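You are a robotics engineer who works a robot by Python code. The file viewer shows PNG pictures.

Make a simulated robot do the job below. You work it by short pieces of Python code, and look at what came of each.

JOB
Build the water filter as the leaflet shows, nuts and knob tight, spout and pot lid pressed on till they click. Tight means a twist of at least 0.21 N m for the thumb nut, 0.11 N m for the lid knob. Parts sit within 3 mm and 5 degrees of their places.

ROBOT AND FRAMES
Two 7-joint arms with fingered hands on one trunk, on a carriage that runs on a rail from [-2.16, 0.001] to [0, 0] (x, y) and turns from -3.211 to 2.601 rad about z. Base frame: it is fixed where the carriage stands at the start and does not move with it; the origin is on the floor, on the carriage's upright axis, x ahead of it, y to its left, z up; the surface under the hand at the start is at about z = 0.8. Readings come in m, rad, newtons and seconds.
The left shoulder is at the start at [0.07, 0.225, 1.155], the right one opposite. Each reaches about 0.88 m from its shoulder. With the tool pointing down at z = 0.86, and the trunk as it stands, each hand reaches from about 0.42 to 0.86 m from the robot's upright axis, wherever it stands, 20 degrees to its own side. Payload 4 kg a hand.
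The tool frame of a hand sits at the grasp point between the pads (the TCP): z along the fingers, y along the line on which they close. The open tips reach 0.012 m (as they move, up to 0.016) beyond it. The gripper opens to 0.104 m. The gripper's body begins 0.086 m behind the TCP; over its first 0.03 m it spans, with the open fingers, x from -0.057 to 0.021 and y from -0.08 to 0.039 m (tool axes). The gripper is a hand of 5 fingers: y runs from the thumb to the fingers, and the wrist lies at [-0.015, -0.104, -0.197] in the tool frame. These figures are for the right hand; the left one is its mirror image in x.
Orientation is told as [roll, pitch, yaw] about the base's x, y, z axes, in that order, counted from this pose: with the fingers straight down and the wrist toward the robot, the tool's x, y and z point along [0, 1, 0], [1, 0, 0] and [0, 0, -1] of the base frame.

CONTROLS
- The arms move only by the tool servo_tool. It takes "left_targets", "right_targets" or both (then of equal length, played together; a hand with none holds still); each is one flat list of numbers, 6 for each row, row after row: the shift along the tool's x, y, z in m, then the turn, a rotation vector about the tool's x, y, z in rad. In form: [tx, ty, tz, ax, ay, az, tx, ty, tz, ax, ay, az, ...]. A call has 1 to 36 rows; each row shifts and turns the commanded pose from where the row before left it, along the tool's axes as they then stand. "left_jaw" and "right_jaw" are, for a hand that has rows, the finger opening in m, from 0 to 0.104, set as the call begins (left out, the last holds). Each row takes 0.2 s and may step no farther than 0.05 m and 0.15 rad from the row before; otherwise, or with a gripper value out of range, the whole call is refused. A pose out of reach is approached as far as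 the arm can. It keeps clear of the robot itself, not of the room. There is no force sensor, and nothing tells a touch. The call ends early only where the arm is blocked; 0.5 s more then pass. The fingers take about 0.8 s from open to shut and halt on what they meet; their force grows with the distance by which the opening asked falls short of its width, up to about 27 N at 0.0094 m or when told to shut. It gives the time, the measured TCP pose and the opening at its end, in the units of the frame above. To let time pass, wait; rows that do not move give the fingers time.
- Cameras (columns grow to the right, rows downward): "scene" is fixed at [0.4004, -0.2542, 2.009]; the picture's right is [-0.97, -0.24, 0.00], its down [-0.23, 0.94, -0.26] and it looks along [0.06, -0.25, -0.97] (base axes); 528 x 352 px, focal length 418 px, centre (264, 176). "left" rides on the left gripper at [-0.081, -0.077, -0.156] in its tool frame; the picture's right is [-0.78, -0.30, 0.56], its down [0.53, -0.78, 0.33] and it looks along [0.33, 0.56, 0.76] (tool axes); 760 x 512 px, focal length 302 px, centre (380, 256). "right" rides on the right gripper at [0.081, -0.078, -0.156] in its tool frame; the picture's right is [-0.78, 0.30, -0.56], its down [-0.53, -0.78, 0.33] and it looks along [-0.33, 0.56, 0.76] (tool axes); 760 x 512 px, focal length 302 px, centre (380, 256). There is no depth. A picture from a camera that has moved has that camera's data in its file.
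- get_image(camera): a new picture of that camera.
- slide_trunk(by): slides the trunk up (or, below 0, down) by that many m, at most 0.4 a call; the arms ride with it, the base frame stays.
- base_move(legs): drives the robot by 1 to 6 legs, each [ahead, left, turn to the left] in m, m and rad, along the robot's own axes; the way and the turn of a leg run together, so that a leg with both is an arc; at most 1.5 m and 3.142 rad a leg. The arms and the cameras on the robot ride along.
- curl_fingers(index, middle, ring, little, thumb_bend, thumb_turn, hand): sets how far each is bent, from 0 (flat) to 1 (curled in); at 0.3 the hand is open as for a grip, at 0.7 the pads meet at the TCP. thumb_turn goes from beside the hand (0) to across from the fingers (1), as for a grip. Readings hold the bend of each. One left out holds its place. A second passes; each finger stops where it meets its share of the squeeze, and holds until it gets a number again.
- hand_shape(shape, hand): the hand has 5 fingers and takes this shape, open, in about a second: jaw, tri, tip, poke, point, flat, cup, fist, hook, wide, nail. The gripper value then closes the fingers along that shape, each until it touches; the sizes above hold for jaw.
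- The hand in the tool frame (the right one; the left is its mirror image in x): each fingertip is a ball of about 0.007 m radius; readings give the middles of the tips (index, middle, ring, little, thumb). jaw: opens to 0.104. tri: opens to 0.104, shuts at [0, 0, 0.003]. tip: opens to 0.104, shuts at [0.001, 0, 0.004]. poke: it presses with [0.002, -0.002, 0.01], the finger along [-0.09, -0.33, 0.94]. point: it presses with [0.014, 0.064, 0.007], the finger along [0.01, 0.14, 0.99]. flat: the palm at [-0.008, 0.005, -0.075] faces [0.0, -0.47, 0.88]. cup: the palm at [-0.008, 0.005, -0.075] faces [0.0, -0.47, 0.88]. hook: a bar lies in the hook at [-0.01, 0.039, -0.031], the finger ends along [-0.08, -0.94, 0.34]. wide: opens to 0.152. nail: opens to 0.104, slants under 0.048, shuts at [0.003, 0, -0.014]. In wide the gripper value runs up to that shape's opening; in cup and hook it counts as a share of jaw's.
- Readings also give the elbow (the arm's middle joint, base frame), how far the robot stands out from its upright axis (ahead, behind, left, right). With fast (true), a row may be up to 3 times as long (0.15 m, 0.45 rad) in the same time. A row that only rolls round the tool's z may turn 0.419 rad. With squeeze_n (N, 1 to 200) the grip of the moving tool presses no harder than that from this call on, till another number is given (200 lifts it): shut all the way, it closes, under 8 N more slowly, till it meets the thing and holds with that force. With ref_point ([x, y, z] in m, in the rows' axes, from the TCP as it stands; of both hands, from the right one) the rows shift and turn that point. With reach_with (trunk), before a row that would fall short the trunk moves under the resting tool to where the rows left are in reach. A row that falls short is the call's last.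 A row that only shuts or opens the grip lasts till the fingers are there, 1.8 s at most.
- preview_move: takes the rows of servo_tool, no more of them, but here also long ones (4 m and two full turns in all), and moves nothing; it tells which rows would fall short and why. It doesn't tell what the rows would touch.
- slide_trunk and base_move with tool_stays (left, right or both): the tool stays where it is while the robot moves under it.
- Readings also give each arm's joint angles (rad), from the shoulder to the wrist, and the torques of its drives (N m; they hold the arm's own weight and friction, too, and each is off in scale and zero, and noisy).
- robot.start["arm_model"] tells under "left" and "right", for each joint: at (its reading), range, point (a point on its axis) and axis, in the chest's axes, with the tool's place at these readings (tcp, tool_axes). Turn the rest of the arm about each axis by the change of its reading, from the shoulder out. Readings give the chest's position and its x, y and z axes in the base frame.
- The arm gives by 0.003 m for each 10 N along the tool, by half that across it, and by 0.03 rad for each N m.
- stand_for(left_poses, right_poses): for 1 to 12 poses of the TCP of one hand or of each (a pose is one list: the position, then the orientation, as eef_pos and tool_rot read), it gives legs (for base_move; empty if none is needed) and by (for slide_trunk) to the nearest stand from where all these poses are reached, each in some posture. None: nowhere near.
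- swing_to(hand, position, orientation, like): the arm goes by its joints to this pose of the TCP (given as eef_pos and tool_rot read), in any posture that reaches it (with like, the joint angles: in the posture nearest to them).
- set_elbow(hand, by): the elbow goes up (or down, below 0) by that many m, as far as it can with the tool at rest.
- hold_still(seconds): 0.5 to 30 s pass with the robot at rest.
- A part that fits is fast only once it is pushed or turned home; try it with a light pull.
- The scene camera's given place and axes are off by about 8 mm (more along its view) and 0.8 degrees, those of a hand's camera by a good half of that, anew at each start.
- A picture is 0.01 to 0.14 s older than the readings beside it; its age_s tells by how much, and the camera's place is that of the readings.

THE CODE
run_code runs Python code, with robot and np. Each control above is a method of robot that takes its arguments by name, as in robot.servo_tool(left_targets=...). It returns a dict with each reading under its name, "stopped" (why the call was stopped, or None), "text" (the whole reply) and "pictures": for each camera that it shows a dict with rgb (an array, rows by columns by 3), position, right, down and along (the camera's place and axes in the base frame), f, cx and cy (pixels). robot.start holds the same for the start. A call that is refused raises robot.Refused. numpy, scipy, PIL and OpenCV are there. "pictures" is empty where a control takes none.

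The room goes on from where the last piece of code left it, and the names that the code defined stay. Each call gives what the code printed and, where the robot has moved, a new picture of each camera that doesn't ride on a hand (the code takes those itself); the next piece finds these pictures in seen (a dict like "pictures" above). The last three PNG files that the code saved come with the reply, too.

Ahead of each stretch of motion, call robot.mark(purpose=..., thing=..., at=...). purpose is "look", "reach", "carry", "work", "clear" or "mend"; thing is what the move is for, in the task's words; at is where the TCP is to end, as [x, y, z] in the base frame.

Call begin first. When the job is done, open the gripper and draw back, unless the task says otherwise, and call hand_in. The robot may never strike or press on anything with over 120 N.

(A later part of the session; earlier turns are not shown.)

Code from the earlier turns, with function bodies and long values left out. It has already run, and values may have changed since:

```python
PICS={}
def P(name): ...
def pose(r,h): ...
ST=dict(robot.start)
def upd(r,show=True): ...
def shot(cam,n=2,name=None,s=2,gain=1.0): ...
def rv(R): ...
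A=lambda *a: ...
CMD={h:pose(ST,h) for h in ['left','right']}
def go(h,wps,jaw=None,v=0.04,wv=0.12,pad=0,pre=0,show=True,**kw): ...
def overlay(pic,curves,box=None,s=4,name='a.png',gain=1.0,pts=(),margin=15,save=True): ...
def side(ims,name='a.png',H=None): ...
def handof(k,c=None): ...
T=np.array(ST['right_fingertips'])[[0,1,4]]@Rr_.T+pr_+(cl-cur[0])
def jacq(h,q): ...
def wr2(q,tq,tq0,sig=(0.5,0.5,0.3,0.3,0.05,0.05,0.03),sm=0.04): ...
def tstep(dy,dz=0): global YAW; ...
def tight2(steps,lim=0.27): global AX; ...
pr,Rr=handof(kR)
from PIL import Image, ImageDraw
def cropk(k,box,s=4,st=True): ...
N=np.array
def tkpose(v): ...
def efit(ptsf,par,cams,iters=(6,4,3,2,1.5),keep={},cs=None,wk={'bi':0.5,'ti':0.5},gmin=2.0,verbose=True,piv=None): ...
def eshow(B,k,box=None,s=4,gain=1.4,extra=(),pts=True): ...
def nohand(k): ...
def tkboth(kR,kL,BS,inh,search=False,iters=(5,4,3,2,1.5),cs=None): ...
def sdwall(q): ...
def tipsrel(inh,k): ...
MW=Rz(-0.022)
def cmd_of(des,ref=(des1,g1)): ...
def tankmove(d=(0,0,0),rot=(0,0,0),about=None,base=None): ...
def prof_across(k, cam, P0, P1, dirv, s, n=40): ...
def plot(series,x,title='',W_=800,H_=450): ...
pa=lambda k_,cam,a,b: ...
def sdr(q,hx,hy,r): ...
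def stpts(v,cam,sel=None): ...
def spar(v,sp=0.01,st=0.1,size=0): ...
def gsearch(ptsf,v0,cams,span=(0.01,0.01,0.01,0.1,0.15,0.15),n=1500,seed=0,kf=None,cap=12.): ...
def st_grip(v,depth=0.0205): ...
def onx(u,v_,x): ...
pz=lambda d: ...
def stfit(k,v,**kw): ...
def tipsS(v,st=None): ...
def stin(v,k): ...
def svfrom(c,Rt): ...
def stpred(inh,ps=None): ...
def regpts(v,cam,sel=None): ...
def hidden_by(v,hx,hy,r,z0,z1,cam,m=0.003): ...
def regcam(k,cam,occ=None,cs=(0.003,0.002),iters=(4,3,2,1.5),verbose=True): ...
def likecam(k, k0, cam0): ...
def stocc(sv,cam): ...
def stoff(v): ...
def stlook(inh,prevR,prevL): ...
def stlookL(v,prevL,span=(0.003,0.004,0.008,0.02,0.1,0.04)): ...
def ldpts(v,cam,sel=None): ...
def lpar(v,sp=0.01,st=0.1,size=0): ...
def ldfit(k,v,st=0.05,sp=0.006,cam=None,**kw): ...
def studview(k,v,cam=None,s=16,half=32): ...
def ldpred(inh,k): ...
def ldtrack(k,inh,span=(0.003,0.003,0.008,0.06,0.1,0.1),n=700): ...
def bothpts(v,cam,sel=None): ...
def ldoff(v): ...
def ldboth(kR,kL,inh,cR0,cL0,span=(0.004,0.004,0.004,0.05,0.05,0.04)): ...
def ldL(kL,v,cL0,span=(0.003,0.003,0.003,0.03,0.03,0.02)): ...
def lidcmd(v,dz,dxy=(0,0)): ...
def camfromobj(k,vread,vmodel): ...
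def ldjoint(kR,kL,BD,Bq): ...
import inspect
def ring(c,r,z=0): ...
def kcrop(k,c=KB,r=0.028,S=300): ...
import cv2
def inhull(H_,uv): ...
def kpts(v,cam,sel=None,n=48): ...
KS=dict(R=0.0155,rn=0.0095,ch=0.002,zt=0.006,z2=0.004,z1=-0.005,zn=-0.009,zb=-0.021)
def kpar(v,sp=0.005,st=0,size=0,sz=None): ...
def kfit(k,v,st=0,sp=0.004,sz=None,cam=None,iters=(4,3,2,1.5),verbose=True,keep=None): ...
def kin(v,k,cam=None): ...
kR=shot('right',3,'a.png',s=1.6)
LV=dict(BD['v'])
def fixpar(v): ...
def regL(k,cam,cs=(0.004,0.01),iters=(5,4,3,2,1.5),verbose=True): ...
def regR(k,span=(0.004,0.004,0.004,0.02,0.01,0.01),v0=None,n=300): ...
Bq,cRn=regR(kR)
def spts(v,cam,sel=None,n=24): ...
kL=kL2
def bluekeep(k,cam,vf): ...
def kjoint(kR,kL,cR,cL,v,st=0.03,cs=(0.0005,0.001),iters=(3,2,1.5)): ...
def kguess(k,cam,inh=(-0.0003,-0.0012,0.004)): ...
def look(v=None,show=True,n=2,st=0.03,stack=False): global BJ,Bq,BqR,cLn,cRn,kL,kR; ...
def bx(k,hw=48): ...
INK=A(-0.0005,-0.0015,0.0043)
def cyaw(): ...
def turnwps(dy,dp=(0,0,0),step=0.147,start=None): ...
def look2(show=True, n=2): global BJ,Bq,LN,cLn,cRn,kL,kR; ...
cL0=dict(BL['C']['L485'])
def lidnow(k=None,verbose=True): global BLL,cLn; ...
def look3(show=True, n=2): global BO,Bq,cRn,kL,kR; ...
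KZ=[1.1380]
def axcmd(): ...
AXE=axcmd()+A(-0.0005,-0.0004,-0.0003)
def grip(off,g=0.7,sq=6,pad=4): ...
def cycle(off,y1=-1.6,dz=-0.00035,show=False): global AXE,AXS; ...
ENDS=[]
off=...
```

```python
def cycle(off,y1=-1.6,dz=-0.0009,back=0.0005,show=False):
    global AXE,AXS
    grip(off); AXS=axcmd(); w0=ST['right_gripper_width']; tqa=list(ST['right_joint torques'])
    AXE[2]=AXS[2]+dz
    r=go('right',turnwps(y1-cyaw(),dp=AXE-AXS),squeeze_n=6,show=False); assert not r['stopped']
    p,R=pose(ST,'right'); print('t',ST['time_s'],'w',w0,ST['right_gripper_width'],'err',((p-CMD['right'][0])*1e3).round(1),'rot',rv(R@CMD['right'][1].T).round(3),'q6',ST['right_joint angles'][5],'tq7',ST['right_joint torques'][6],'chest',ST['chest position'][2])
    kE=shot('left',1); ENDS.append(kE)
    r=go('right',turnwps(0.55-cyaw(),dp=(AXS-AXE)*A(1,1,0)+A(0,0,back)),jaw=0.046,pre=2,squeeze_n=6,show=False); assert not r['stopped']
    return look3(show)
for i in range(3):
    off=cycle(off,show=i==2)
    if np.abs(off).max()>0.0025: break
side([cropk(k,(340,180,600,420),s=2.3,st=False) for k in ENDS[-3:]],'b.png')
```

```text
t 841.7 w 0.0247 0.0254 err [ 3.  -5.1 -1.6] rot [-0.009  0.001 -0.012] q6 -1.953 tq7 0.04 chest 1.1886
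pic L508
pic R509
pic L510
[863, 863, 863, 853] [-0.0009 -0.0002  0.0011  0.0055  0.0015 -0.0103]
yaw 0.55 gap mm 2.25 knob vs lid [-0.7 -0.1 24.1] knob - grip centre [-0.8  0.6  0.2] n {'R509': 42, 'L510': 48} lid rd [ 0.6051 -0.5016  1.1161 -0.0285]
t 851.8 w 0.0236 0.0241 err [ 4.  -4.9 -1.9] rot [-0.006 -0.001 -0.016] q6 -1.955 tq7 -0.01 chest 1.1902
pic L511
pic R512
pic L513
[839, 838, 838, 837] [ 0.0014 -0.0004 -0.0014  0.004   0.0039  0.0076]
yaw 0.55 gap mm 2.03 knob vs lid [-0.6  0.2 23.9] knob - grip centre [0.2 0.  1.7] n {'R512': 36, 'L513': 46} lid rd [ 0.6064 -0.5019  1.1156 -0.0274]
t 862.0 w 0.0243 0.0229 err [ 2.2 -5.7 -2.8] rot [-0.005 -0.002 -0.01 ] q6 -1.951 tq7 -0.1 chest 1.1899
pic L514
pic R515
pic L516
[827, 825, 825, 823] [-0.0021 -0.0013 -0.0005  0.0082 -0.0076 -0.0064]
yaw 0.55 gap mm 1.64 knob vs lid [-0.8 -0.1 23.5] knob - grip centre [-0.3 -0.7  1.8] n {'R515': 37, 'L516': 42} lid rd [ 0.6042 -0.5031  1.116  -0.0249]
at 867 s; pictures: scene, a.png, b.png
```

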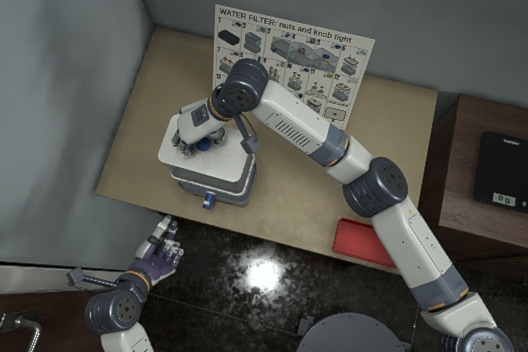

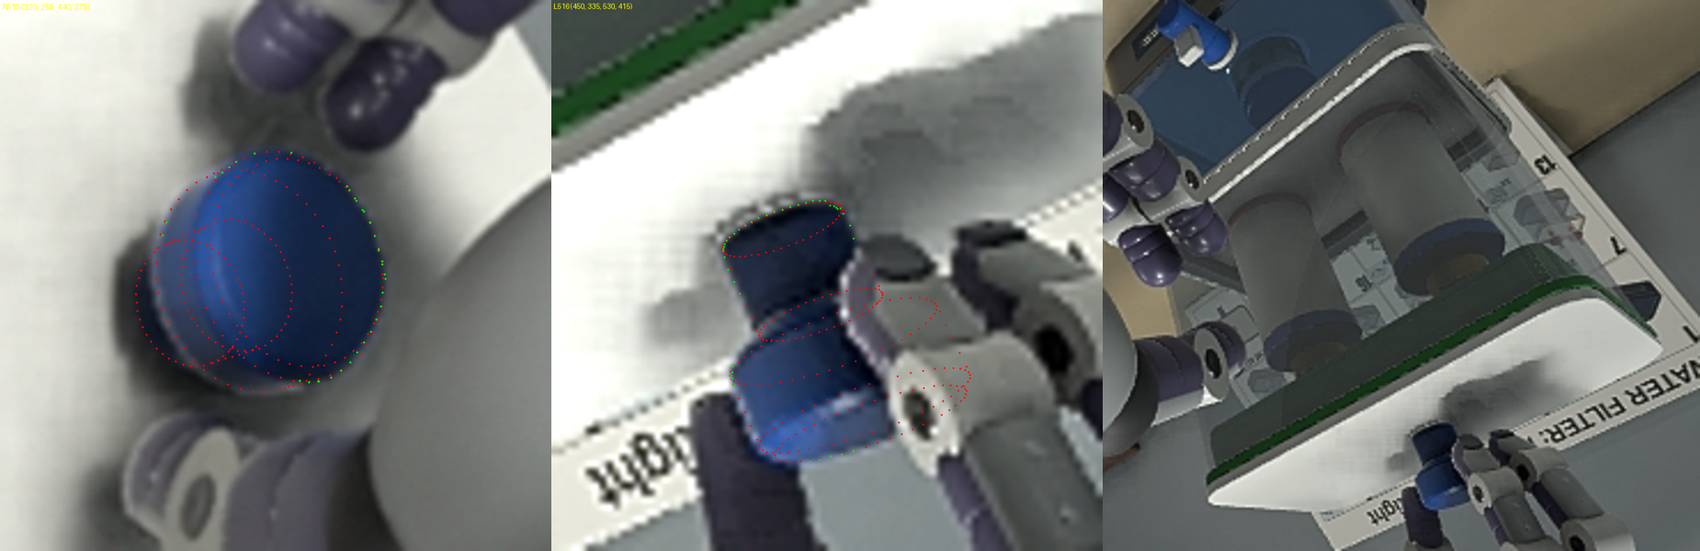

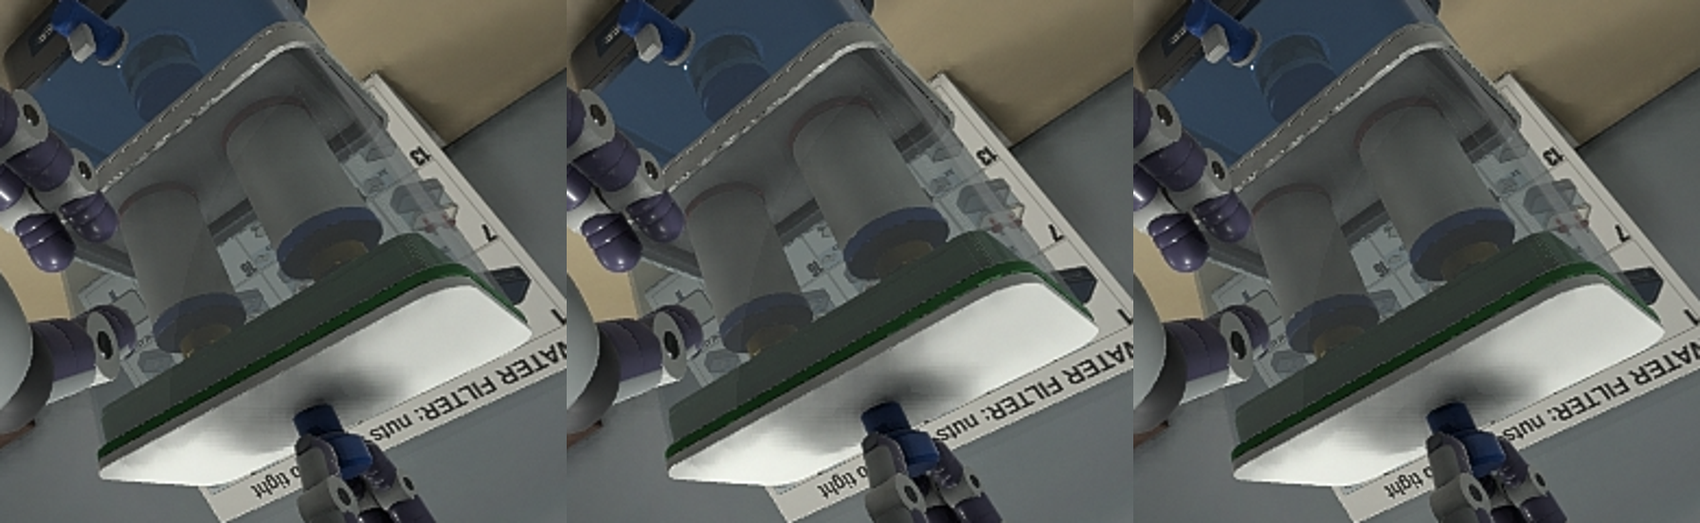

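```python
def gray(k): return cv2.GaussianBlur(PICS[k]['rgb'].astype(np.float32).mean(2),(0,0),0.8)
def shift(k0,k1,box):
    a=gray(k0); b=gray(k1); x0,y0,x1,y1=box; Wm=np.array([[1,0,x0],[0,1,y0]],np.float32)
    try: cc,Wm=cv2.findTransformECC(a[y0:y1,x0:x1].copy(),b,Wm,cv2.MOTION_TRANSLATION,(3,60,1e-5),None,1)
    except Exception as e: return (np.nan,np.nan)
    return (round(float(Wm[0,2]-x0),1),round(float(Wm[1,2]-y0),1))
BX=dict(leaf=(575,320,615,355),table=(635,150,675,190),base=(400,115,445,145),ltank=(410,135,450,165),plate=(445,183,490,212),cap=(465,268,520,305),strn=(535,290,570,312),lidR=(560,312,590,342),lidL=(380,385,410,408))
for k in ['L480','L487','L491','L501','L504','L507','L510','L513','L516']+ENDS: print(k,' '.join(f'{n}{shift("L485",k,b)}' for n,b in BX.items()))
im=cropk('L516',(340,100,690,430),s=3,st=False); d=ImageDraw.Draw(im)
for n,b in BX.items(): d.rectangle([(b[0]-340)*3,(b[1]-100)*3,(b[2]-340)*3,(b[3]-100)*3],outline='red')
im.save('a.png')
```

```text
L480 leaf(1.5, -0.5) table(0.3, -0.9) base(0.2, 0.6) ltank(0.1, 0.5) plate(0.3, 0.1) cap(0.9, -0.3) strn(1.1, -0.7) lidR(1.3, -0.7) lidL(1.7, 0.2)
L487 leaf(-0.2, 0.2) table(-0.2, 0.4) base(0.1, 0.3) ltank(0.1, 0.4) plate(-0.0, 0.4) cap(-0.1, 0.4) strn(-0.2, 0.4) lidR(-0.3, 0.4) lidL(0.0, 0.3)
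L491 leaf(-0.2, 0.0) table(-0.4, 0.3) base(0.1, 0.2) ltank(0.1, 0.4) plate(0.1, 0.3) cap(-0.1, 0.2) strn(-0.4, 0.2) lidR(-0.4, 0.2) lidL(0.0, 0.1)
L501 leaf(-0.4, 0.3) table(-0.4, 0.4) base(0.0, 0.3) ltank(0.0, 0.5) plate(-0.1, 0.5) cap(-0.1, 0.6) strn(-1.0, 1.0) lidR(-1.2, 1.1) lidL(-0.3, 0.6)
L504 leaf(-0.5, 0.5) table(-0.4, 0.5) base(0.0, 0.5) ltank(0.0, 0.6) plate(-0.0, 0.8) cap(-0.0, 1.0) strn(-0.1, 1.5) lidR(-1.0, 1.4) lidL(0.6, 0.7)
L507 leaf(-0.5, 0.4) table(-0.5, 0.5) base(-0.0, 0.5) ltank(-0.0, 0.7) plate(-0.1, 0.8) cap(-0.1, 1.0) strn(-0.5, 1.4) lidR(-1.2, 1.4) lidL(0.2, 0.6)
L510 leaf(-0.6, 0.5) table(-0.5, 0.6) base(-0.0, 0.7) ltank(-0.0, 0.7) plate(-0.1, 0.9) cap(-0.1, 1.1) strn(-0.9, 1.6) lidR(-1.5, 1.6) lidL(-0.3, 0.8)
L513 leaf(-0.5, 0.5) table(-0.5, 0.6) base(-0.1, 0.6) ltank(-0.0, 0.7) plate(-0.2, 0.9) cap(-0.2, 1.0) strn(-1.0, 1.5) lidR(-1.5, 1.6) lidL(-0.2, 0.7)
L516 leaf(-0.6, 0.5) table(-0.6, 0.6) base(-0.1, 0.7) ltank(-0.1, 0.7) plate(-0.3, 0.9) cap(-0.2, 1.1) strn(-1.3, 1.8) lidR(-1.8, 1.7) lidL(-0.2, 0.8)
L502 leaf(-0.7, 0.7) table(-0.5, 0.8) base(-0.9, 1.0) ltank(3.5, 4.7) plate(-0.5, 1.3) cap(-0.2, 1.5) strn(-0.1, 2.5) lidR(-1.4, 2.0) lidL(1.0, 1.4)
L505 leaf(-0.5, 0.7) table(-0.4, 0.6) base(-0.9, 0.8) ltank(3.4, 4.3) plate(-0.4, 1.0) cap(-0.1, 1.3) strn(0.4, 3.1) lidR(-1.2, 2.4) lidL(0.8, 1.3)
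L508 leaf(-0.3, 0.4) table(-0.3, 0.3) base(-0.7, 0.3) ltank(3.4, 3.9) plate(-0.3, 0.6) cap(0.1, 1.0) strn(-0.8, 2.8) lidR(-1.8, 2.5) lidL(0.0, 1.3)
L511 leaf(-0.4, 0.3) table(-0.4, 0.4) base(-0.7, 0.5) ltank(3.5, 4.1) plate(-0.4, 0.8) cap(0.1, 0.9) strn(-0.7, 1.5) lidR(-1.4, 1.4) lidL(0.6, 0.9)
L514 leaf(-0.6, 0.6) table(-0.4, 0.7) base(-0.8, 0.8) ltank(3.4, 4.4) plate(-0.5, 1.2) cap(-0.2, 1.3) strn(-1.2, 2.2) lidR(-1.9, 2.0) lidL(0.3, 1.4)
at 867 s; pictures: a.png
```

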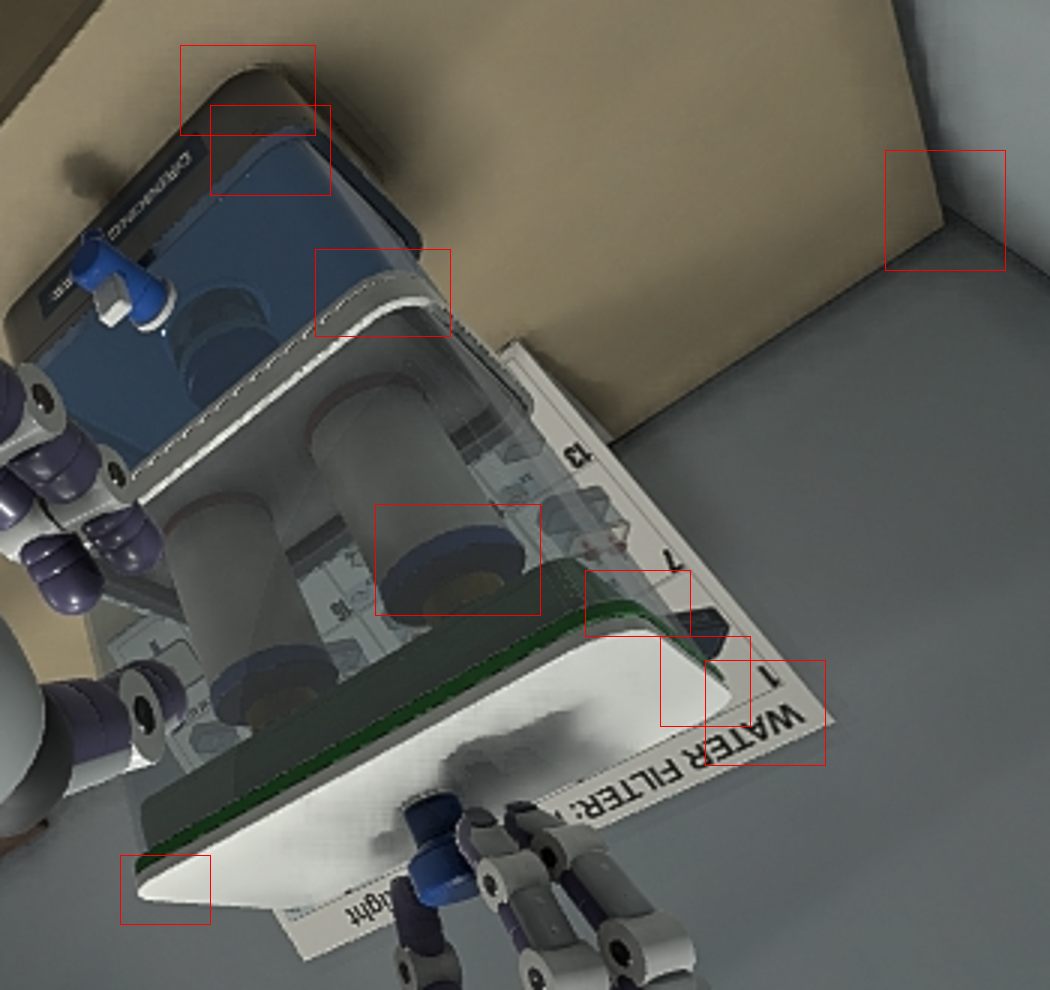

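```python
def grip(off,g=0.7,sq=6,pad=4):
    p0,R0=CMD['right']; d=MW@off*A(g,g,0.85)
    return go('right',[(p0+d,R0)],jaw=0.0,squeeze_n=sq,pad=pad,show=False)
AXE[:2]+=[0.0007,0.0002]
off=cycle(off+A(0.0007,0.0003,0))
if np.abs(off).max()<0.0025: off=cycle(off+A(0.0004,0.0002,0),show=True)
for k in ['L516',kL]+ENDS[-2:]: print(k,' '.join(f'{n}{shift("L485",k,b)}' for n,b in BX.items()))
```

```text
t 871.6 w 0.0229 0.0228 err [ 2.2 -4.9 -4.1] rot [-0.     0.    -0.011] q6 -1.941 tq7 -0.08 chest 1.1904
pic L517
pic R518
pic L519
[853, 844, 842, 840] [ 0.0022  0.0005 -0.0002 -0.0197 -0.0098 -0.0109]
yaw 0.55 gap mm 1.22 knob vs lid [-0.7 -0.5 23.1] knob - grip centre [-0.1  0.6  1.6] n {'R518': 36, 'L519': 43} lid rd [ 0.6062 -0.502   1.1155 -0.0317]
t 881.3 w 0.0235 0.0226 err [ 3.  -4.5 -5.9] rot [-0.003 -0.002 -0.01 ] q6 -1.934 tq7 -0.12 chest 1.1913
pic L520
pic R521
pic L522
[824, 820, 814, 813] [-0.0002 -0.0011 -0.0007 -0.0046  0.009  -0.0099]
yaw 0.55 gap mm 1.01 knob vs lid [-0.7 -0.1 22.8] knob - grip centre [-1.4 -0.7  1.2] n {'R521': 44, 'L522': 40} lid rd [ 0.6054 -0.5024  1.1153 -0.0311]
L516 leaf(-0.6, 0.5) table(-0.6, 0.6) base(-0.1, 0.7) ltank(-0.1, 0.7) plate(-0.3, 0.9) cap(-0.2, 1.1) strn(-1.3, 1.8) lidR(-1.8, 1.7) lidL(-0.2, 0.8)
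L522 leaf(-0.5, 0.4) table(-0.5, 0.5) base(-0.1, 0.5) ltank(0.0, 0.6) plate(-0.2, 0.8) cap(-0.2, 0.9) strn(-0.8, 1.6) lidR(-1.5, 1.6) lidL(0.1, 0.6)
L517 leaf(-0.5, 0.5) table(-0.4, 0.5) base(-0.9, 0.7) ltank(3.5, 4.3) plate(-0.5, 1.0) cap(-0.1, 1.1) strn(-1.1, 1.8) lidR(-1.7, 1.8) lidL(0.1, 1.2)
L520 leaf(-0.4, 0.4) table(-0.3, 0.4) base(-0.7, 0.6) ltank(3.5, 4.1) plate(-0.3, 0.8) cap(0.1, 1.0) strn(-0.6, 1.8) lidR(-1.4, 1.6) lidL(0.7, 1.0)
at 886 s; pictures: scene, a.png
```

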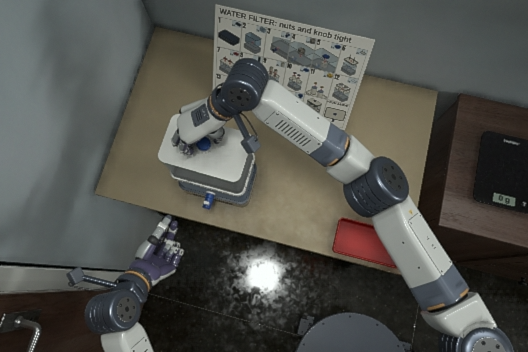

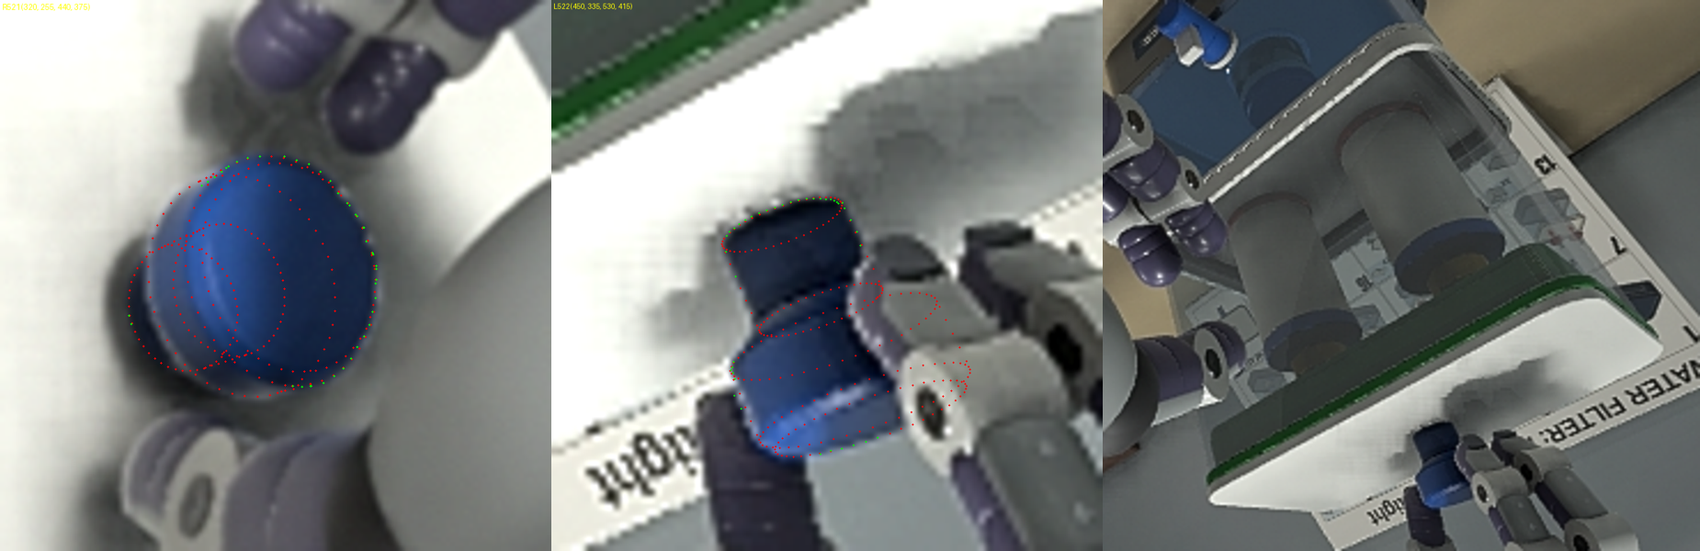

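```python
for k in ['R490','R494','R496','R498']+ENDS:
    s=PICS[k]['st']; print(k,s['right_eef_pos'],s['right_gripper_width'],[s['right_fingertips'][i] for i in (0,1,4)],s['right_bend'],s['right_joint torques'])
for k in ['R500','R503','R506','R509','R512','R515','R518','R521']:
    s=PICS[k]['st']; print(k,s['right_eef_pos'],s['right_tool_rot'],s['right_gripper_width'],s['chest position'][2],s['right_joint torques'])
print(CMD['right'][0],pose(ST,'right')[0])
side([cropk(k,(455,345,535,425),s=6,st=False) for k in ['L499']+ENDS[::2]],'a.png')
```

```text
R490 [0.6078, -0.5001, 1.1449] 0.0262 [[0.008, 0.0184, 0.0039], [-0.0088, 0.0185, 0.0034], [0.0002, -0.0226, 0.0031]] [0.62, 0.61, 1.0, 1.0, 0.58, 1.0] [18.91, 0.42, 3.26, 3.86, 0.4, 0.52, 0.06]
R494 [0.6079, -0.501, 1.1449] 0.0268 [[0.0087, 0.0182, 0.004], [-0.0088, 0.0185, 0.0034], [0.0002, -0.0226, 0.0031]] [0.62, 0.61, 1.0, 1.0, 0.58, 1.0] [17.13, 1.58, 4.58, 2.82, 0.02, 0.67, -0.05]
R496 [0.6098, -0.5022, 1.1448] 0.0268 [[0.0087, 0.0182, 0.004], [-0.0088, 0.0185, 0.0034], [0.0002, -0.0226, 0.0031]] [0.62, 0.61, 1.0, 1.0, 0.58, 1.0] [19.69, 0.97, 4.44, 1.95, -0.72, 0.2, 0.05]
R498 [0.6078, -0.5034, 1.1451] 0.0254 [[0.0087, 0.0182, 0.004], [-0.0088, 0.0185, 0.0034], [0.0002, -0.0226, 0.0031]] [0.62, 0.62, 1.0, 1.0, 0.59, 1.0] [19.72, 1.84, 2.09, 2.49, -0.63, -0.71, -0.06]
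L502 [0.6061, -0.5034, 1.1434] 0.0253 [[0.0095, 0.0184, 0.004], [-0.0087, 0.0187, 0.0048], [0.0006, -0.0212, 0.0035]] [0.6, 0.61, 1.0, 1.0, 0.6, 1.0] [21.89, 1.28, 2.57, 2.52, -0.96, -0.16, 0.02]
L505 [0.6079, -0.5029, 1.1439] 0.0254 [[0.0099, 0.0184, 0.0039], [-0.0074, 0.0192, 0.0034], [0.0008, -0.0214, 0.0033]] [0.62, 0.6, 1.0, 1.0, 0.59, 1.0] [21.36, 1.59, 2.77, 3.01, -0.89, -0.19, 0.04]
L508 [0.607, -0.5034, 1.1439] 0.0254 [[0.0093, 0.0172, 0.0042], [-0.0081, 0.0189, 0.0041], [0.001, -0.0218, 0.0029]] [0.62, 0.6, 1.0, 1.0, 0.59, 1.0] [20.42, 1.55, 2.37, 2.22, -0.88, -0.46, 0.04]
L511 [0.608, -0.5032, 1.1433] 0.0241 [[0.0092, 0.0177, 0.0034], [-0.0081, 0.0176, 0.0038], [0.0011, -0.022, 0.0025]] [0.62, 0.61, 1.0, 1.0, 0.59, 1.0] [19.76, 0.18, 2.47, 2.46, -0.22, -0.15, -0.01]
L514 [0.6062, -0.504, 1.1429] 0.0229 [[0.0091, 0.0175, 0.0035], [-0.0083, 0.0195, 0.0039], [0.0005, -0.021, 0.0032]] [0.61, 0.61, 1.0, 1.0, 0.61, 1.0] [19.49, 0.89, 2.13, 1.86, -0.46, -0.67, -0.1]
L517 [0.6069, -0.503, 1.1427] 0.0228 [[0.0088, 0.0182, 0.0046], [-0.0089, 0.0185, 0.0036], [-0.0005, -0.0202, 0.003]] [0.61, 0.6, 1.0, 1.0, 0.61, 1.0] [21.11, 0.38, 2.47, 2.45, -0.66, -0.01, -0.08]
L520 [0.6077, -0.5026, 1.1419] 0.0226 [[0.0093, 0.0174, 0.0049], [-0.0086, 0.0199, 0.0034], [-0.0009, -0.0215, 0.003]] [0.61, 0.6, 1.0, 1.0, 0.61, 1.0] [19.3, 0.36, 2.25, 2.14, -0.48, -0.19, -0.12]
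R500 [0.6067, -0.4996, 1.1449] [-0.012, -0.033, 0.54] 0.0452 1.1896 [20.29, 1.25, 3.09, 4.65, 0.45, 0.81, 0.09]
R503 [0.6076, -0.5016, 1.1442] [-0.009, -0.033, 0.542] 0.0455 1.188 [19.41, 0.84, 3.76, 4.49, 0.6, 0.65, -0.01]
R506 [0.6053, -0.5018, 1.1442] [-0.008, -0.031, 0.543] 0.0458 1.1926 [20.52, 0.64, 3.61, 3.84, 0.52, 0.67, 0.02]
R509 [0.6073, -0.5031, 1.1428] [-0.009, -0.033, 0.539] 0.0455 1.1894 [19.64, 0.43, 3.71, 4.33, 0.59, 0.67, 0.05]
R512 [0.6064, -0.5026, 1.1422] [-0.008, -0.032, 0.544] 0.0459 1.1898 [20.39, 0.37, 3.57, 4.03, 0.49, 0.69, 0.02]
R515 [0.6062, -0.5006, 1.142] [-0.007, -0.03, 0.545] 0.0453 1.1915 [20.29, 0.47, 3.62, 3.78, 0.53, 0.67, 0.0]
R518 [0.6051, -0.5023, 1.1423] [-0.01, -0.033, 0.544] 0.0449 1.1907 [20.38, 1.1, 3.31, 4.28, 0.43, 0.83, 0.07]
R521 [0.6067, -0.5016, 1.1433] [-0.007, -0.035, 0.546] 0.0456 1.19 [20.32, 0.44, 3.63, 3.94, 0.51, 0.66, 0.08]
[ 0.6037 -0.4964  1.1483] [ 0.6067 -0.5016  1.1433]
at 886 s; pictures: a.png
```

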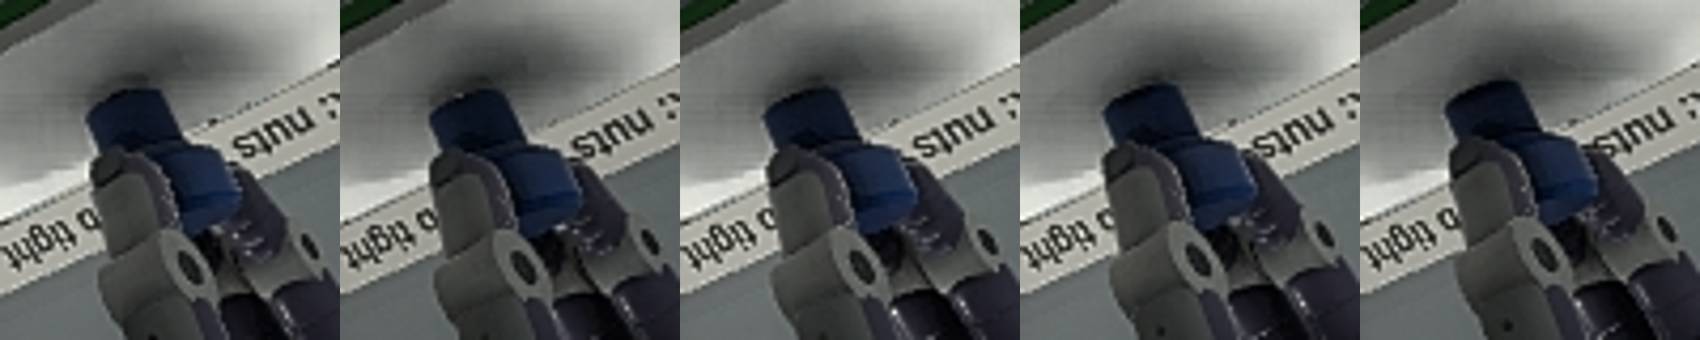

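```python
def tqs(n=10):
    T=[];Rr=[]
    for i in range(n):
        r=robot.get_image(camera='scene'); T.append(r['right_joint torques']); Rr.append(r['right_tool_rot'])
    return N(T),N(Rr)
T,Rr=tqs(12); print(T.mean(0).round(2),T.std(0).round(3),Rr.std(0))
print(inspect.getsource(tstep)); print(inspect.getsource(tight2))
```

```text
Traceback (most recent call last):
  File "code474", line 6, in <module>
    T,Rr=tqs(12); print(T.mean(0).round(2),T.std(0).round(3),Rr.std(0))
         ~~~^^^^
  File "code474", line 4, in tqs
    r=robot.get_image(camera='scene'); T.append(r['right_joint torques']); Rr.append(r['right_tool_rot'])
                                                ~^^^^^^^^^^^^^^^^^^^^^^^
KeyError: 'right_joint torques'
at 886 s; pictures: none, as the robot has not moved
```

```python
r=robot.preview_move(right_targets=[0]*6); print([k for k in r]); print(r['text'][:400])
r=robot.get_image(camera='scene'); print([k for k in r])
```

```text
['stopped', 'text', 'every row is in reach', 'right fingertips at the last pose, as now bent (base frame)', 'pictures']
every row is in reach
right fingertips at the last pose, as now bent (base frame): [[0.628, -0.479, 1.138], [0.637, -0.494, 1.138], [0.612, -0.528, 1.197], [0.615, -0.538, 1.203], [0.58, -0.518, 1.138]]
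['stopped', 'text', 'taken', 'pictures']
at 886 s; pictures: scene
```

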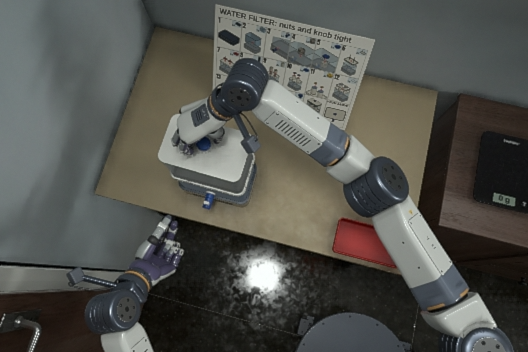

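```python
def lidyaw():
    global kR,Bq
    kR=shot('right',1)
    v1=gsearch(ldpts,Bq['v'],{kR:P(kR)},span=(0.003,0.003,0.003,0.03,0.01,0.01),n=120); Bq=ldfit(kR,v1,iters=(3,2,1.5),st=0.006,verbose=False)
    return Bq['v']['yaw']
LOG=[]
def part(dy,dp,sq=6):
    r=go('right',turnwps(dy,dp=dp),squeeze_n=sq,show=False); assert not r['stopped']
    p,R=pose(ST,'right'); k=shot('left',1); sh={n:shift('L522',k,BX[n]) for n in ('leaf','plate','cap','strn','lidR','lidL')}
    re=rv(R@CMD['right'][1].T); LOG.append((cyaw(),ST['right_joint torques'][6],re[2],k))
    print('yaw %.2f'%cyaw(),'tq',ST['right_joint torques'][4:],'rot',re.round(3),'w',ST['right_gripper_width'],'tips',[ST['right_fingertips'][i][0] for i in (0,1,4)],sh)
    return ST['right_joint torques'][6],sh
def cycle3(off,y1=-1.6,dz=-0.0006,back=0.0003,show=False,n=3):
    global AXE,AXS
    grip(off); AXS=axcmd(); AXE[2]=AXS[2]+dz; dy=(y1-cyaw())/n; dp=(AXE-AXS)/n
    for i in range(n):
        t7,sh=part(dy,dp)
        if t7>0.14 or np.hypot(*(N(sh['lidR'])-N(sh['leaf'])))>2.2: print('seating?'); return None
    r=go('right',turnwps(0.55-cyaw(),dp=(AXS-AXE)*A(1,1,0)+A(0,0,back)),jaw=0.046,pre=2,squeeze_n=6,show=False); assert not r['stopped']
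    return look3(show)
off=cycle3(off+A(0.0004,0.0002,0),show=True)
```

```text
pic L523
yaw -0.17 tq [-0.42, 0.71, 0.05] rot [-0.004  0.001 -0.008] w 0.0252 tips [0.0099, -0.0093, -0.0004] {'leaf': (0.2, 0.0), 'plate': (0.2, 0.1), 'cap': (0.2, 0.2), 'strn': (0.5, 0.1), 'lidR': (0.3, -0.0), 'lidL': (0.5, 0.4)}
pic L524
yaw -0.88 tq [-0.91, 0.18, -0.08] rot [-0.008 -0.    -0.009] w 0.0259 tips [0.0099, -0.009, -0.0014] {'leaf': (-0.5, -0.2), 'plate': (-0.6, 0.2), 'cap': (-0.5, -0.0), 'strn': (-0.4, 0.8), 'lidR': (-0.7, 0.3), 'lidL': (0.7, 0.9)}
pic L525
yaw -1.60 tq [-0.81, 0.51, 0.21] rot [-0.004  0.004 -0.009] w 0.0248 tips [0.0099, -0.0083, -0.0034] {'leaf': (0.3, -0.3), 'plate': (-0.2, -0.2), 'cap': (0.2, -0.1), 'strn': (2.3, -1.2), 'lidR': (2.0, -2.8), 'lidL': (1.0, -1.0)}
seating?
at 892 s; pictures: scene
```

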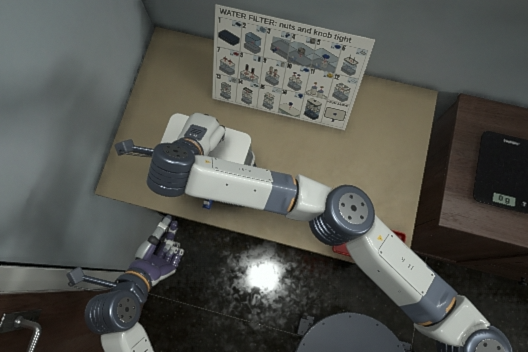

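```python
def tqs(n=4):
    T=[]
    for i in range(n):
        r=upd(robot.hold_still(seconds=0.5),False); T.append(r['right_joint torques'])
    T=N(T); print('tq mean',T.mean(0).round(2),'sd',T.std(0).round(2)); return T.mean(0)
tm=tqs(4)
print('ends before',N([PICS[k]['st']['right_joint torques'] for k in ENDS]).mean(0).round(2),N([PICS[k]['st']['right_joint torques'] for k in ENDS]).std(0).round(2))
kL=shot('left',3); y=lidyaw(); print('lid in readings',np.round([Bq['v'][n] for n in ('x','y','z','yaw','rx','ry')],4))
for k in [ENDS[-1],kL]: print(k,' '.join(f'{n}{shift(ENDS[-1],k,b)}' for n,b in BX.items()))
side([cropk(k,(370,180,600,420),s=4,st=False) for k in (ENDS[-1],kL)],'a.png')
Image.fromarray(PICS[kR]['rgb']).resize((1216,819)).save('b.png')
```

```text
tq mean [21.52  0.48  2.86  2.18 -0.86  0.58  0.2 ] sd [0.16 0.13 0.16 0.11 0.02 0.01 0.01]
ends before [20.48  0.89  2.43  2.38 -0.65 -0.26 -0.03] [0.93 0.55 0.19 0.33 0.26 0.21 0.06]
pic L526
pic R527
[801, 801, 801, 800] [ 0.0041 -0.0006 -0.0003 -0.0079  0.0019  0.0015]
lid in readings [ 0.6096 -0.5026  1.1157 -0.0518 -0.005  -0.0037]
L520 leaf(0.0, 0.0) table(0.0, 0.0) base(0.0, 0.0) ltank(0.0, 0.0) plate(0.0, 0.0) cap(0.0, 0.0) strn(0.0, 0.0) lidR(0.0, 0.0) lidL(0.0, 0.0)
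L526 leaf(0.2, -0.4) table(-0.1, -0.3) base(-0.0, -0.3) ltank(-0.1, -0.5) plate(0.1, -0.5) cap(0.0, -0.4) strn(2.4, -1.7) lidR(2.2, -3.3) lidL(0.7, -1.5)
at 894 s; pictures: scene, a.png, b.png
```

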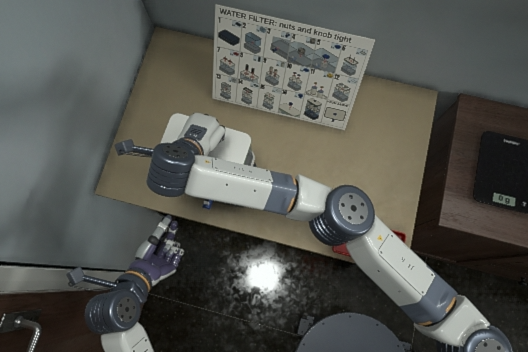

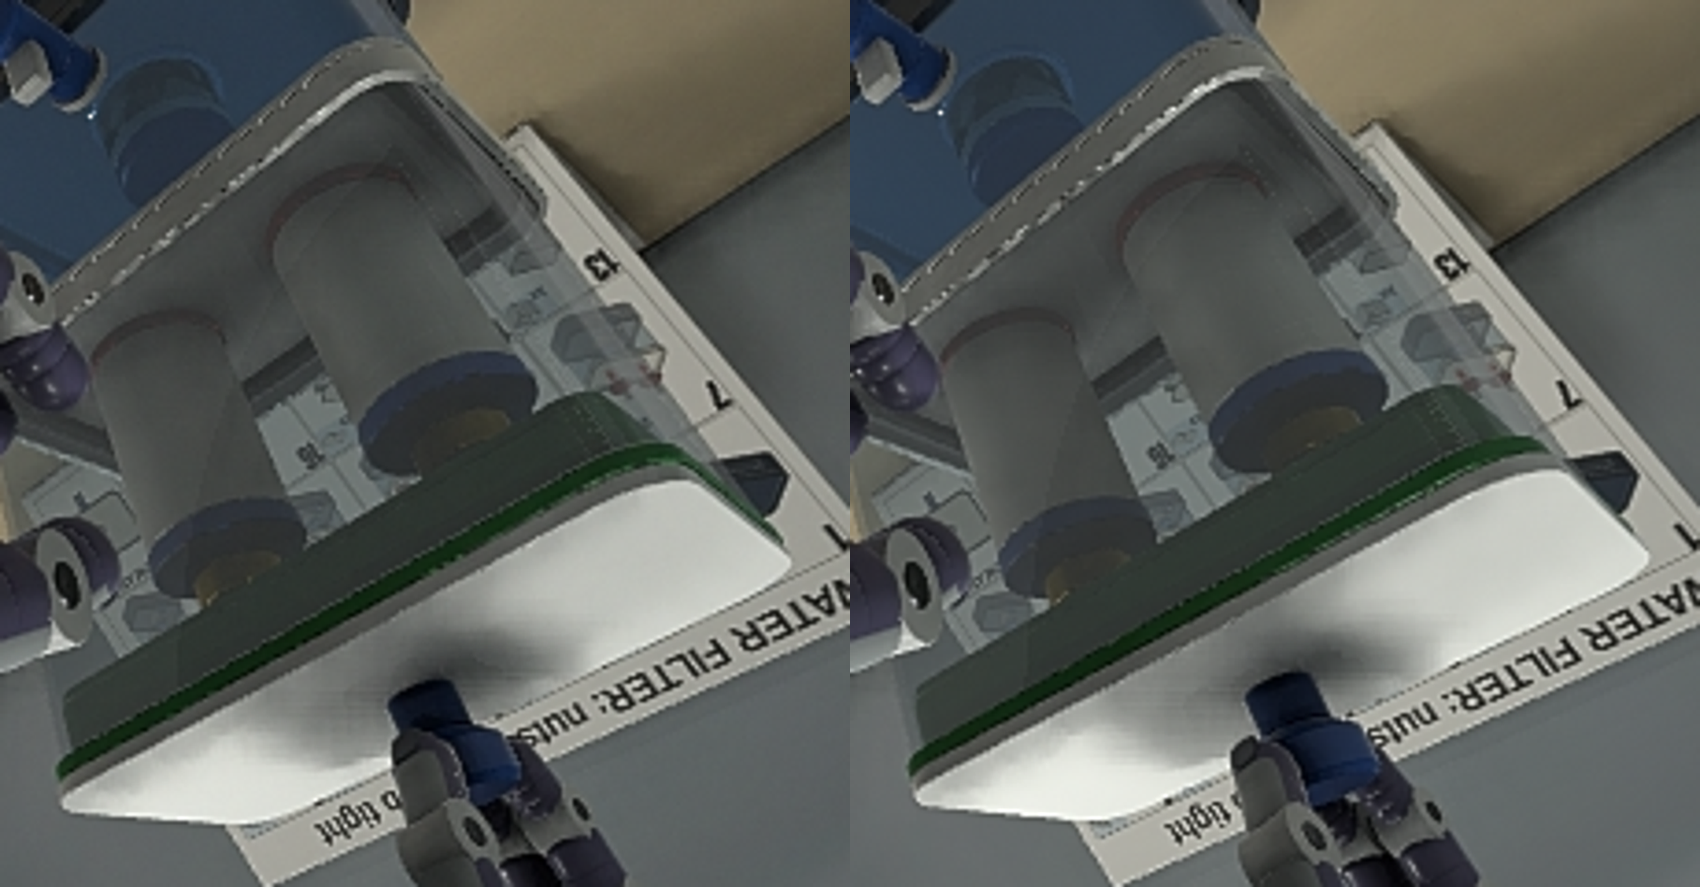

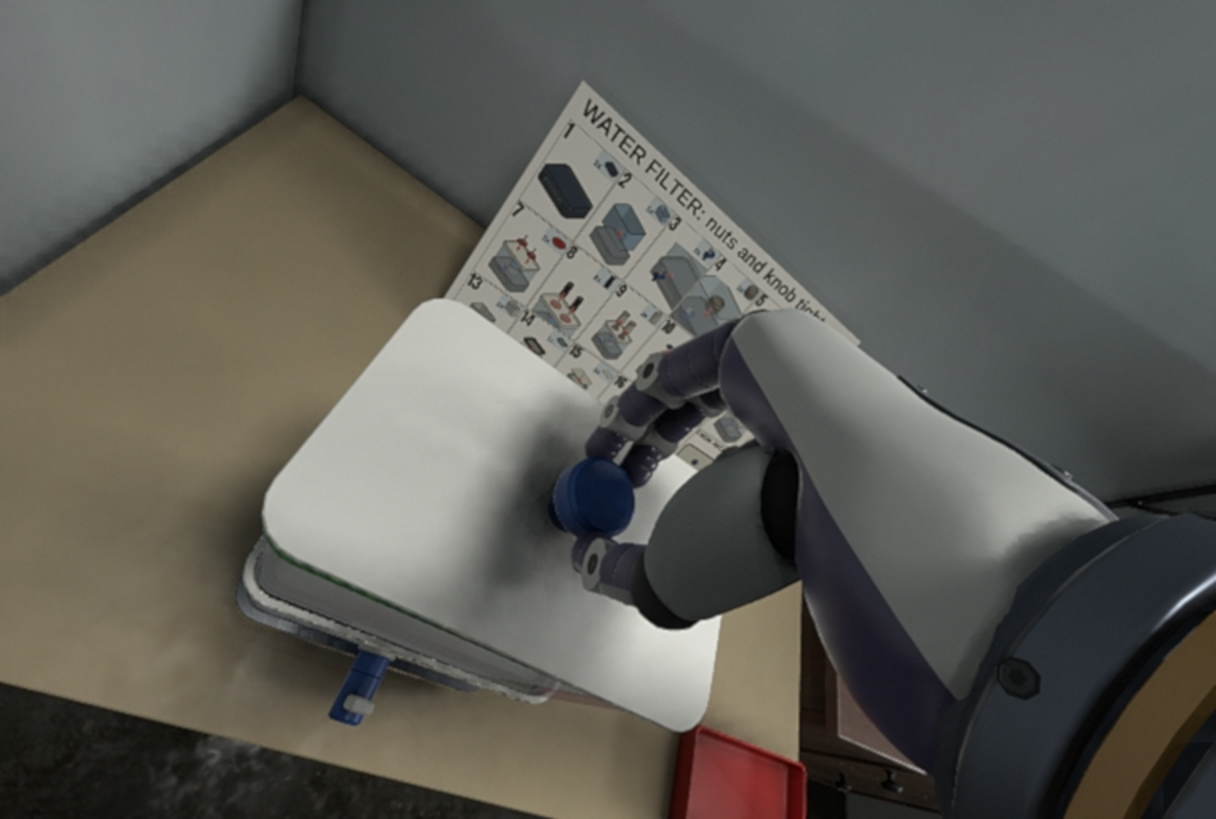

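```python
T0=N([PICS[k]['st']['right_joint torques'] for k in ENDS]); q=ST['right_joint angles']
print(wr2(q,tm,T0.mean(0),sig=(0.9,0.55,0.3,0.35,0.25,0.2,0.05)))
print(wr2(q,tm,T0.mean(0)))
J=jacq('right',q); print(J.round(3)); print(q, PICS[ENDS[-1]]['st']['right_joint angles'])
print([ST['right_fingertips'][i] for i in (0,1,4)])
v=dict(x=Bq['v']['x'],y=Bq['v']['y'],z=Bq['v']['z']+0.0225,yaw=0,rx=0,ry=0,**KS); print('knob in hand',kin(v,kR))
overlay(kR,[kpts(v,P(kR))[0]],box=(330,255,430,375),s=7,gain=1.8,name='a.png')
print(pose(ST,'right')[0],PICS[ENDS[-1]]['st']['right_eef_pos'])
```

```text
(array([ 3.85, -1.09,  1.03,  0.01, -0.  , -0.1 ]), array([0.83, 0.73, 1.07, 0.04, 0.04, 0.07]))
(array([ 3.94, -0.91,  0.9 ,  0.01, -0.  , -0.1 ]), array([0.31, 0.4 , 0.59, 0.04, 0.04, 0.04]))
[[ 0.041 -0.263  0.055  0.113  0.017  0.219  0.035]
 [-0.012 -0.594  0.107  0.26   0.184 -0.021 -0.013]
 [ 0.654 -0.011  0.107  0.108 -0.107  0.022  0.009]
 [-0.276  0.12   0.83  -0.299  0.937 -0.137 -0.031]
 [-0.961 -0.035 -0.544 -0.254  0.107 -0.764 -0.633]
 [ 0.    -0.992  0.119  0.92   0.334  0.631 -0.774]]
[1.696, 0.298, -1.222, 0.709, 0.618, -1.934, 1.45] [1.677, 0.311, -1.211, 0.738, 0.611, -1.934, 1.471]
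[[0.0099, 0.0185, 0.0039], [-0.0083, 0.0165, 0.0029], [-0.0027, -0.0216, 0.0032]]
knob in hand (array([ 0.0031, -0.0016,  0.0053]), array([-0.0096,  0.0419, -0.9991]))
[ 0.6058 -0.5037  1.1423] [0.6077, -0.5026, 1.1419]
at 894 s; pictures: a.png
```

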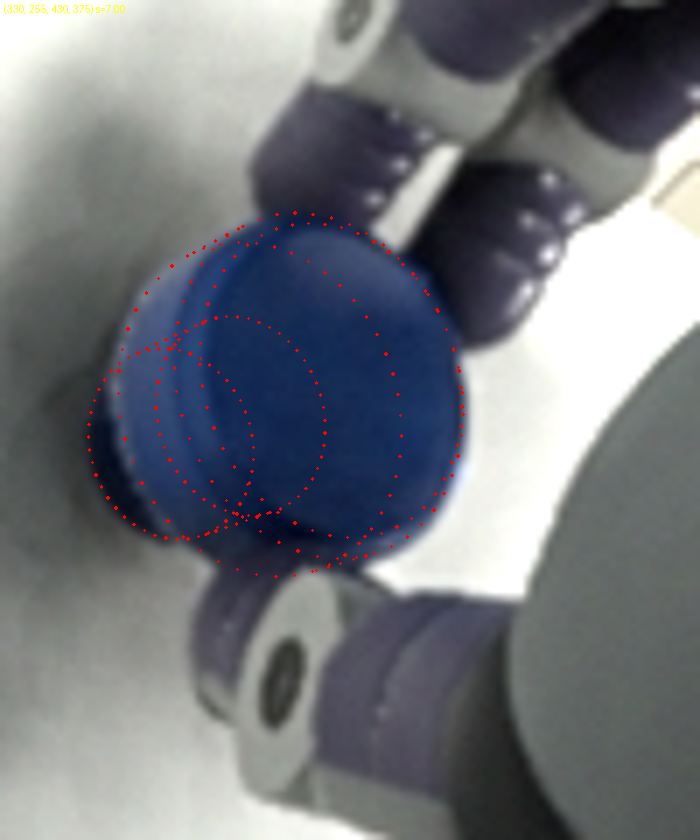

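```python
r=go('right',turnwps(-1.0-cyaw(),dp=(0.0005,0,0.0005)),jaw=0.046,pre=2,pad=1,squeeze_n=6)
tb=tqs(2)
off=look3()
for k in [kL]: print(k,' '.join(f'{n}{shift("L485",k,b)}' for n,b in BX.items()))
```

```text
right t 896.4 pos [ 0.6087 -0.5025  1.1438] err mm [ 2.8 -4.9 -5.4] rot err [-0.013  0.003 -0.011] w 0.0462 
  q [1.651, 0.539, -1.194, 1.1, 0.771, -1.712, 1.082] el [0.247, -0.4735, 1.215] chest z 1.182 
  tq [19.43, 0.67, 4.88, 1.79, -0.63, 0.45, 0.07]
tq mean [19.88 -0.02  4.84  1.84 -0.64  0.48  0.06] sd [0.04 0.06 0.04 0.07 0.02 0.01 0.02]
pic R528
pic L529
[1052, 1051, 1051, 1051] [-0.0002  0.0011 -0.0015  0.0023  0.0009  0.0107]
yaw -1.00 gap mm 0.99 knob vs lid [ 2.4  0.6 22.8] knob - grip centre [ 5.   0.4 -1. ] n {'R528': 8, 'L529': 59} lid rd [ 0.6096 -0.5021  1.1148 -0.0541]
L529 leaf(-0.2, 0.1) table(-0.3, 0.3) base(-0.2, 0.5) ltank(0.4, 0.7) plate(-0.1, 0.6) cap(0.0, 0.8) strn(2.6, 0.1) lidR(0.8, -0.6) lidL(0.9, -0.1)
at 897 s; pictures: scene, a.png
```

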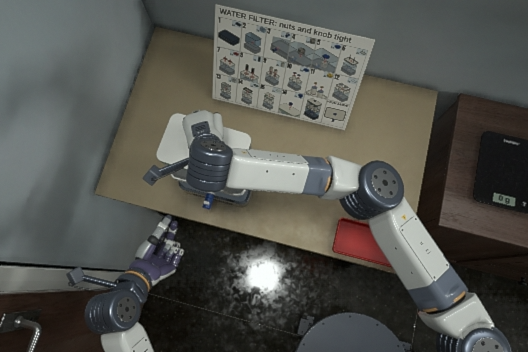

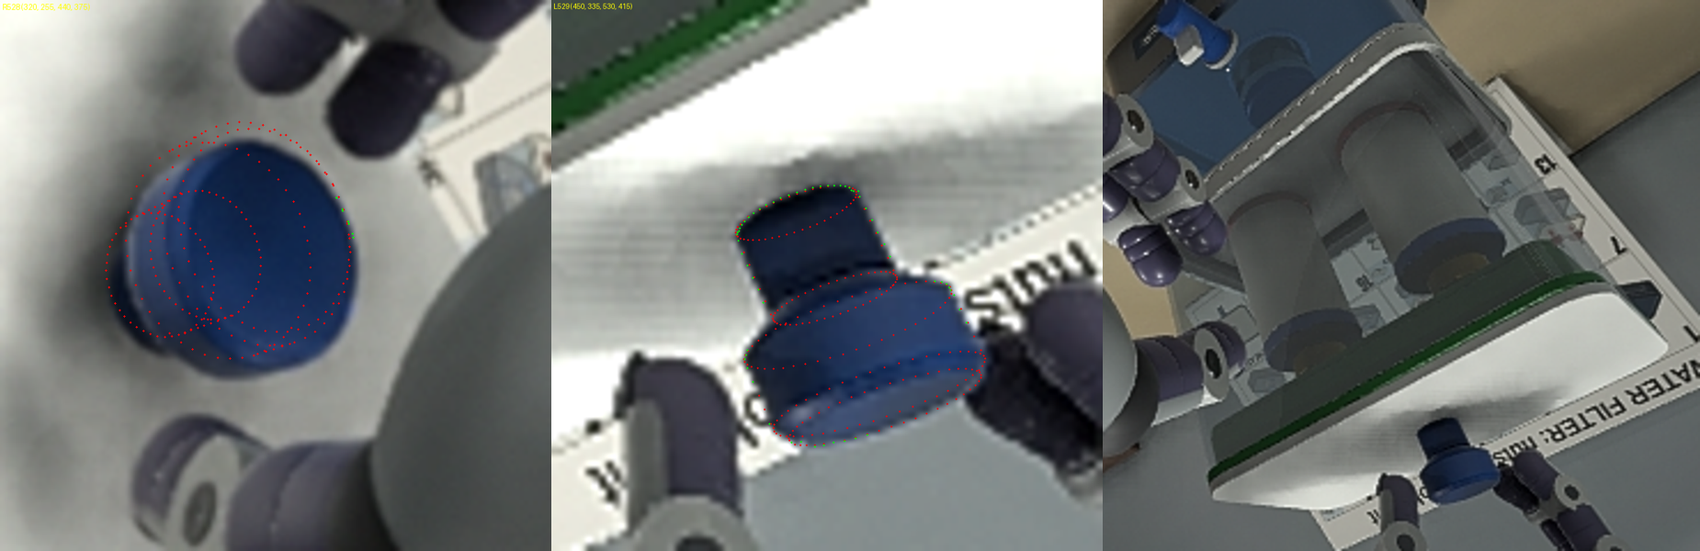

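```python
def koff(show=True):
    v=dict(x=Bq['v']['x'],y=Bq['v']['y'],z=Bq['v']['z']+0.0228,yaw=0,rx=0,ry=0,**KS)
    for it in ((4,3,2),(1.5,1.2)):
        nh=nohand(kR); bR=bluekeep(kR,P(kR),v); B=kfit(kR,v,sp=0.002,sz=0.0006,iters=it,keep=lambda X,uv,K:nh(X,uv,K)&bR(X,uv,K),verbose=False); v=B['v']
    p,R=handof(kR); c=tkpose(v)[0]; o=c-(p+R@INK); print('knob rd',c.round(4),'lid rd',np.round([Bq['v'][n] for n in ('x','y','z','yaw')],4),'in hand',kin(v,kR)[0].round(4),'off',(o*1e3).round(1),'n',B['obs'][kR]['m'].sum())
    if show: eshow(B,kR,s=6,box=(320,255,440,375),gain=1.8).save('a.png')
    return o
off=koff()
```

```text
knob rd [ 0.6094 -0.5004  1.1382] lid rd [ 0.6096 -0.5021  1.1148 -0.0541] in hand [ 0.0022 -0.0015  0.0047] off [ 2.3  1.4 -0.5] n 48
at 897 s; pictures: a.png
```

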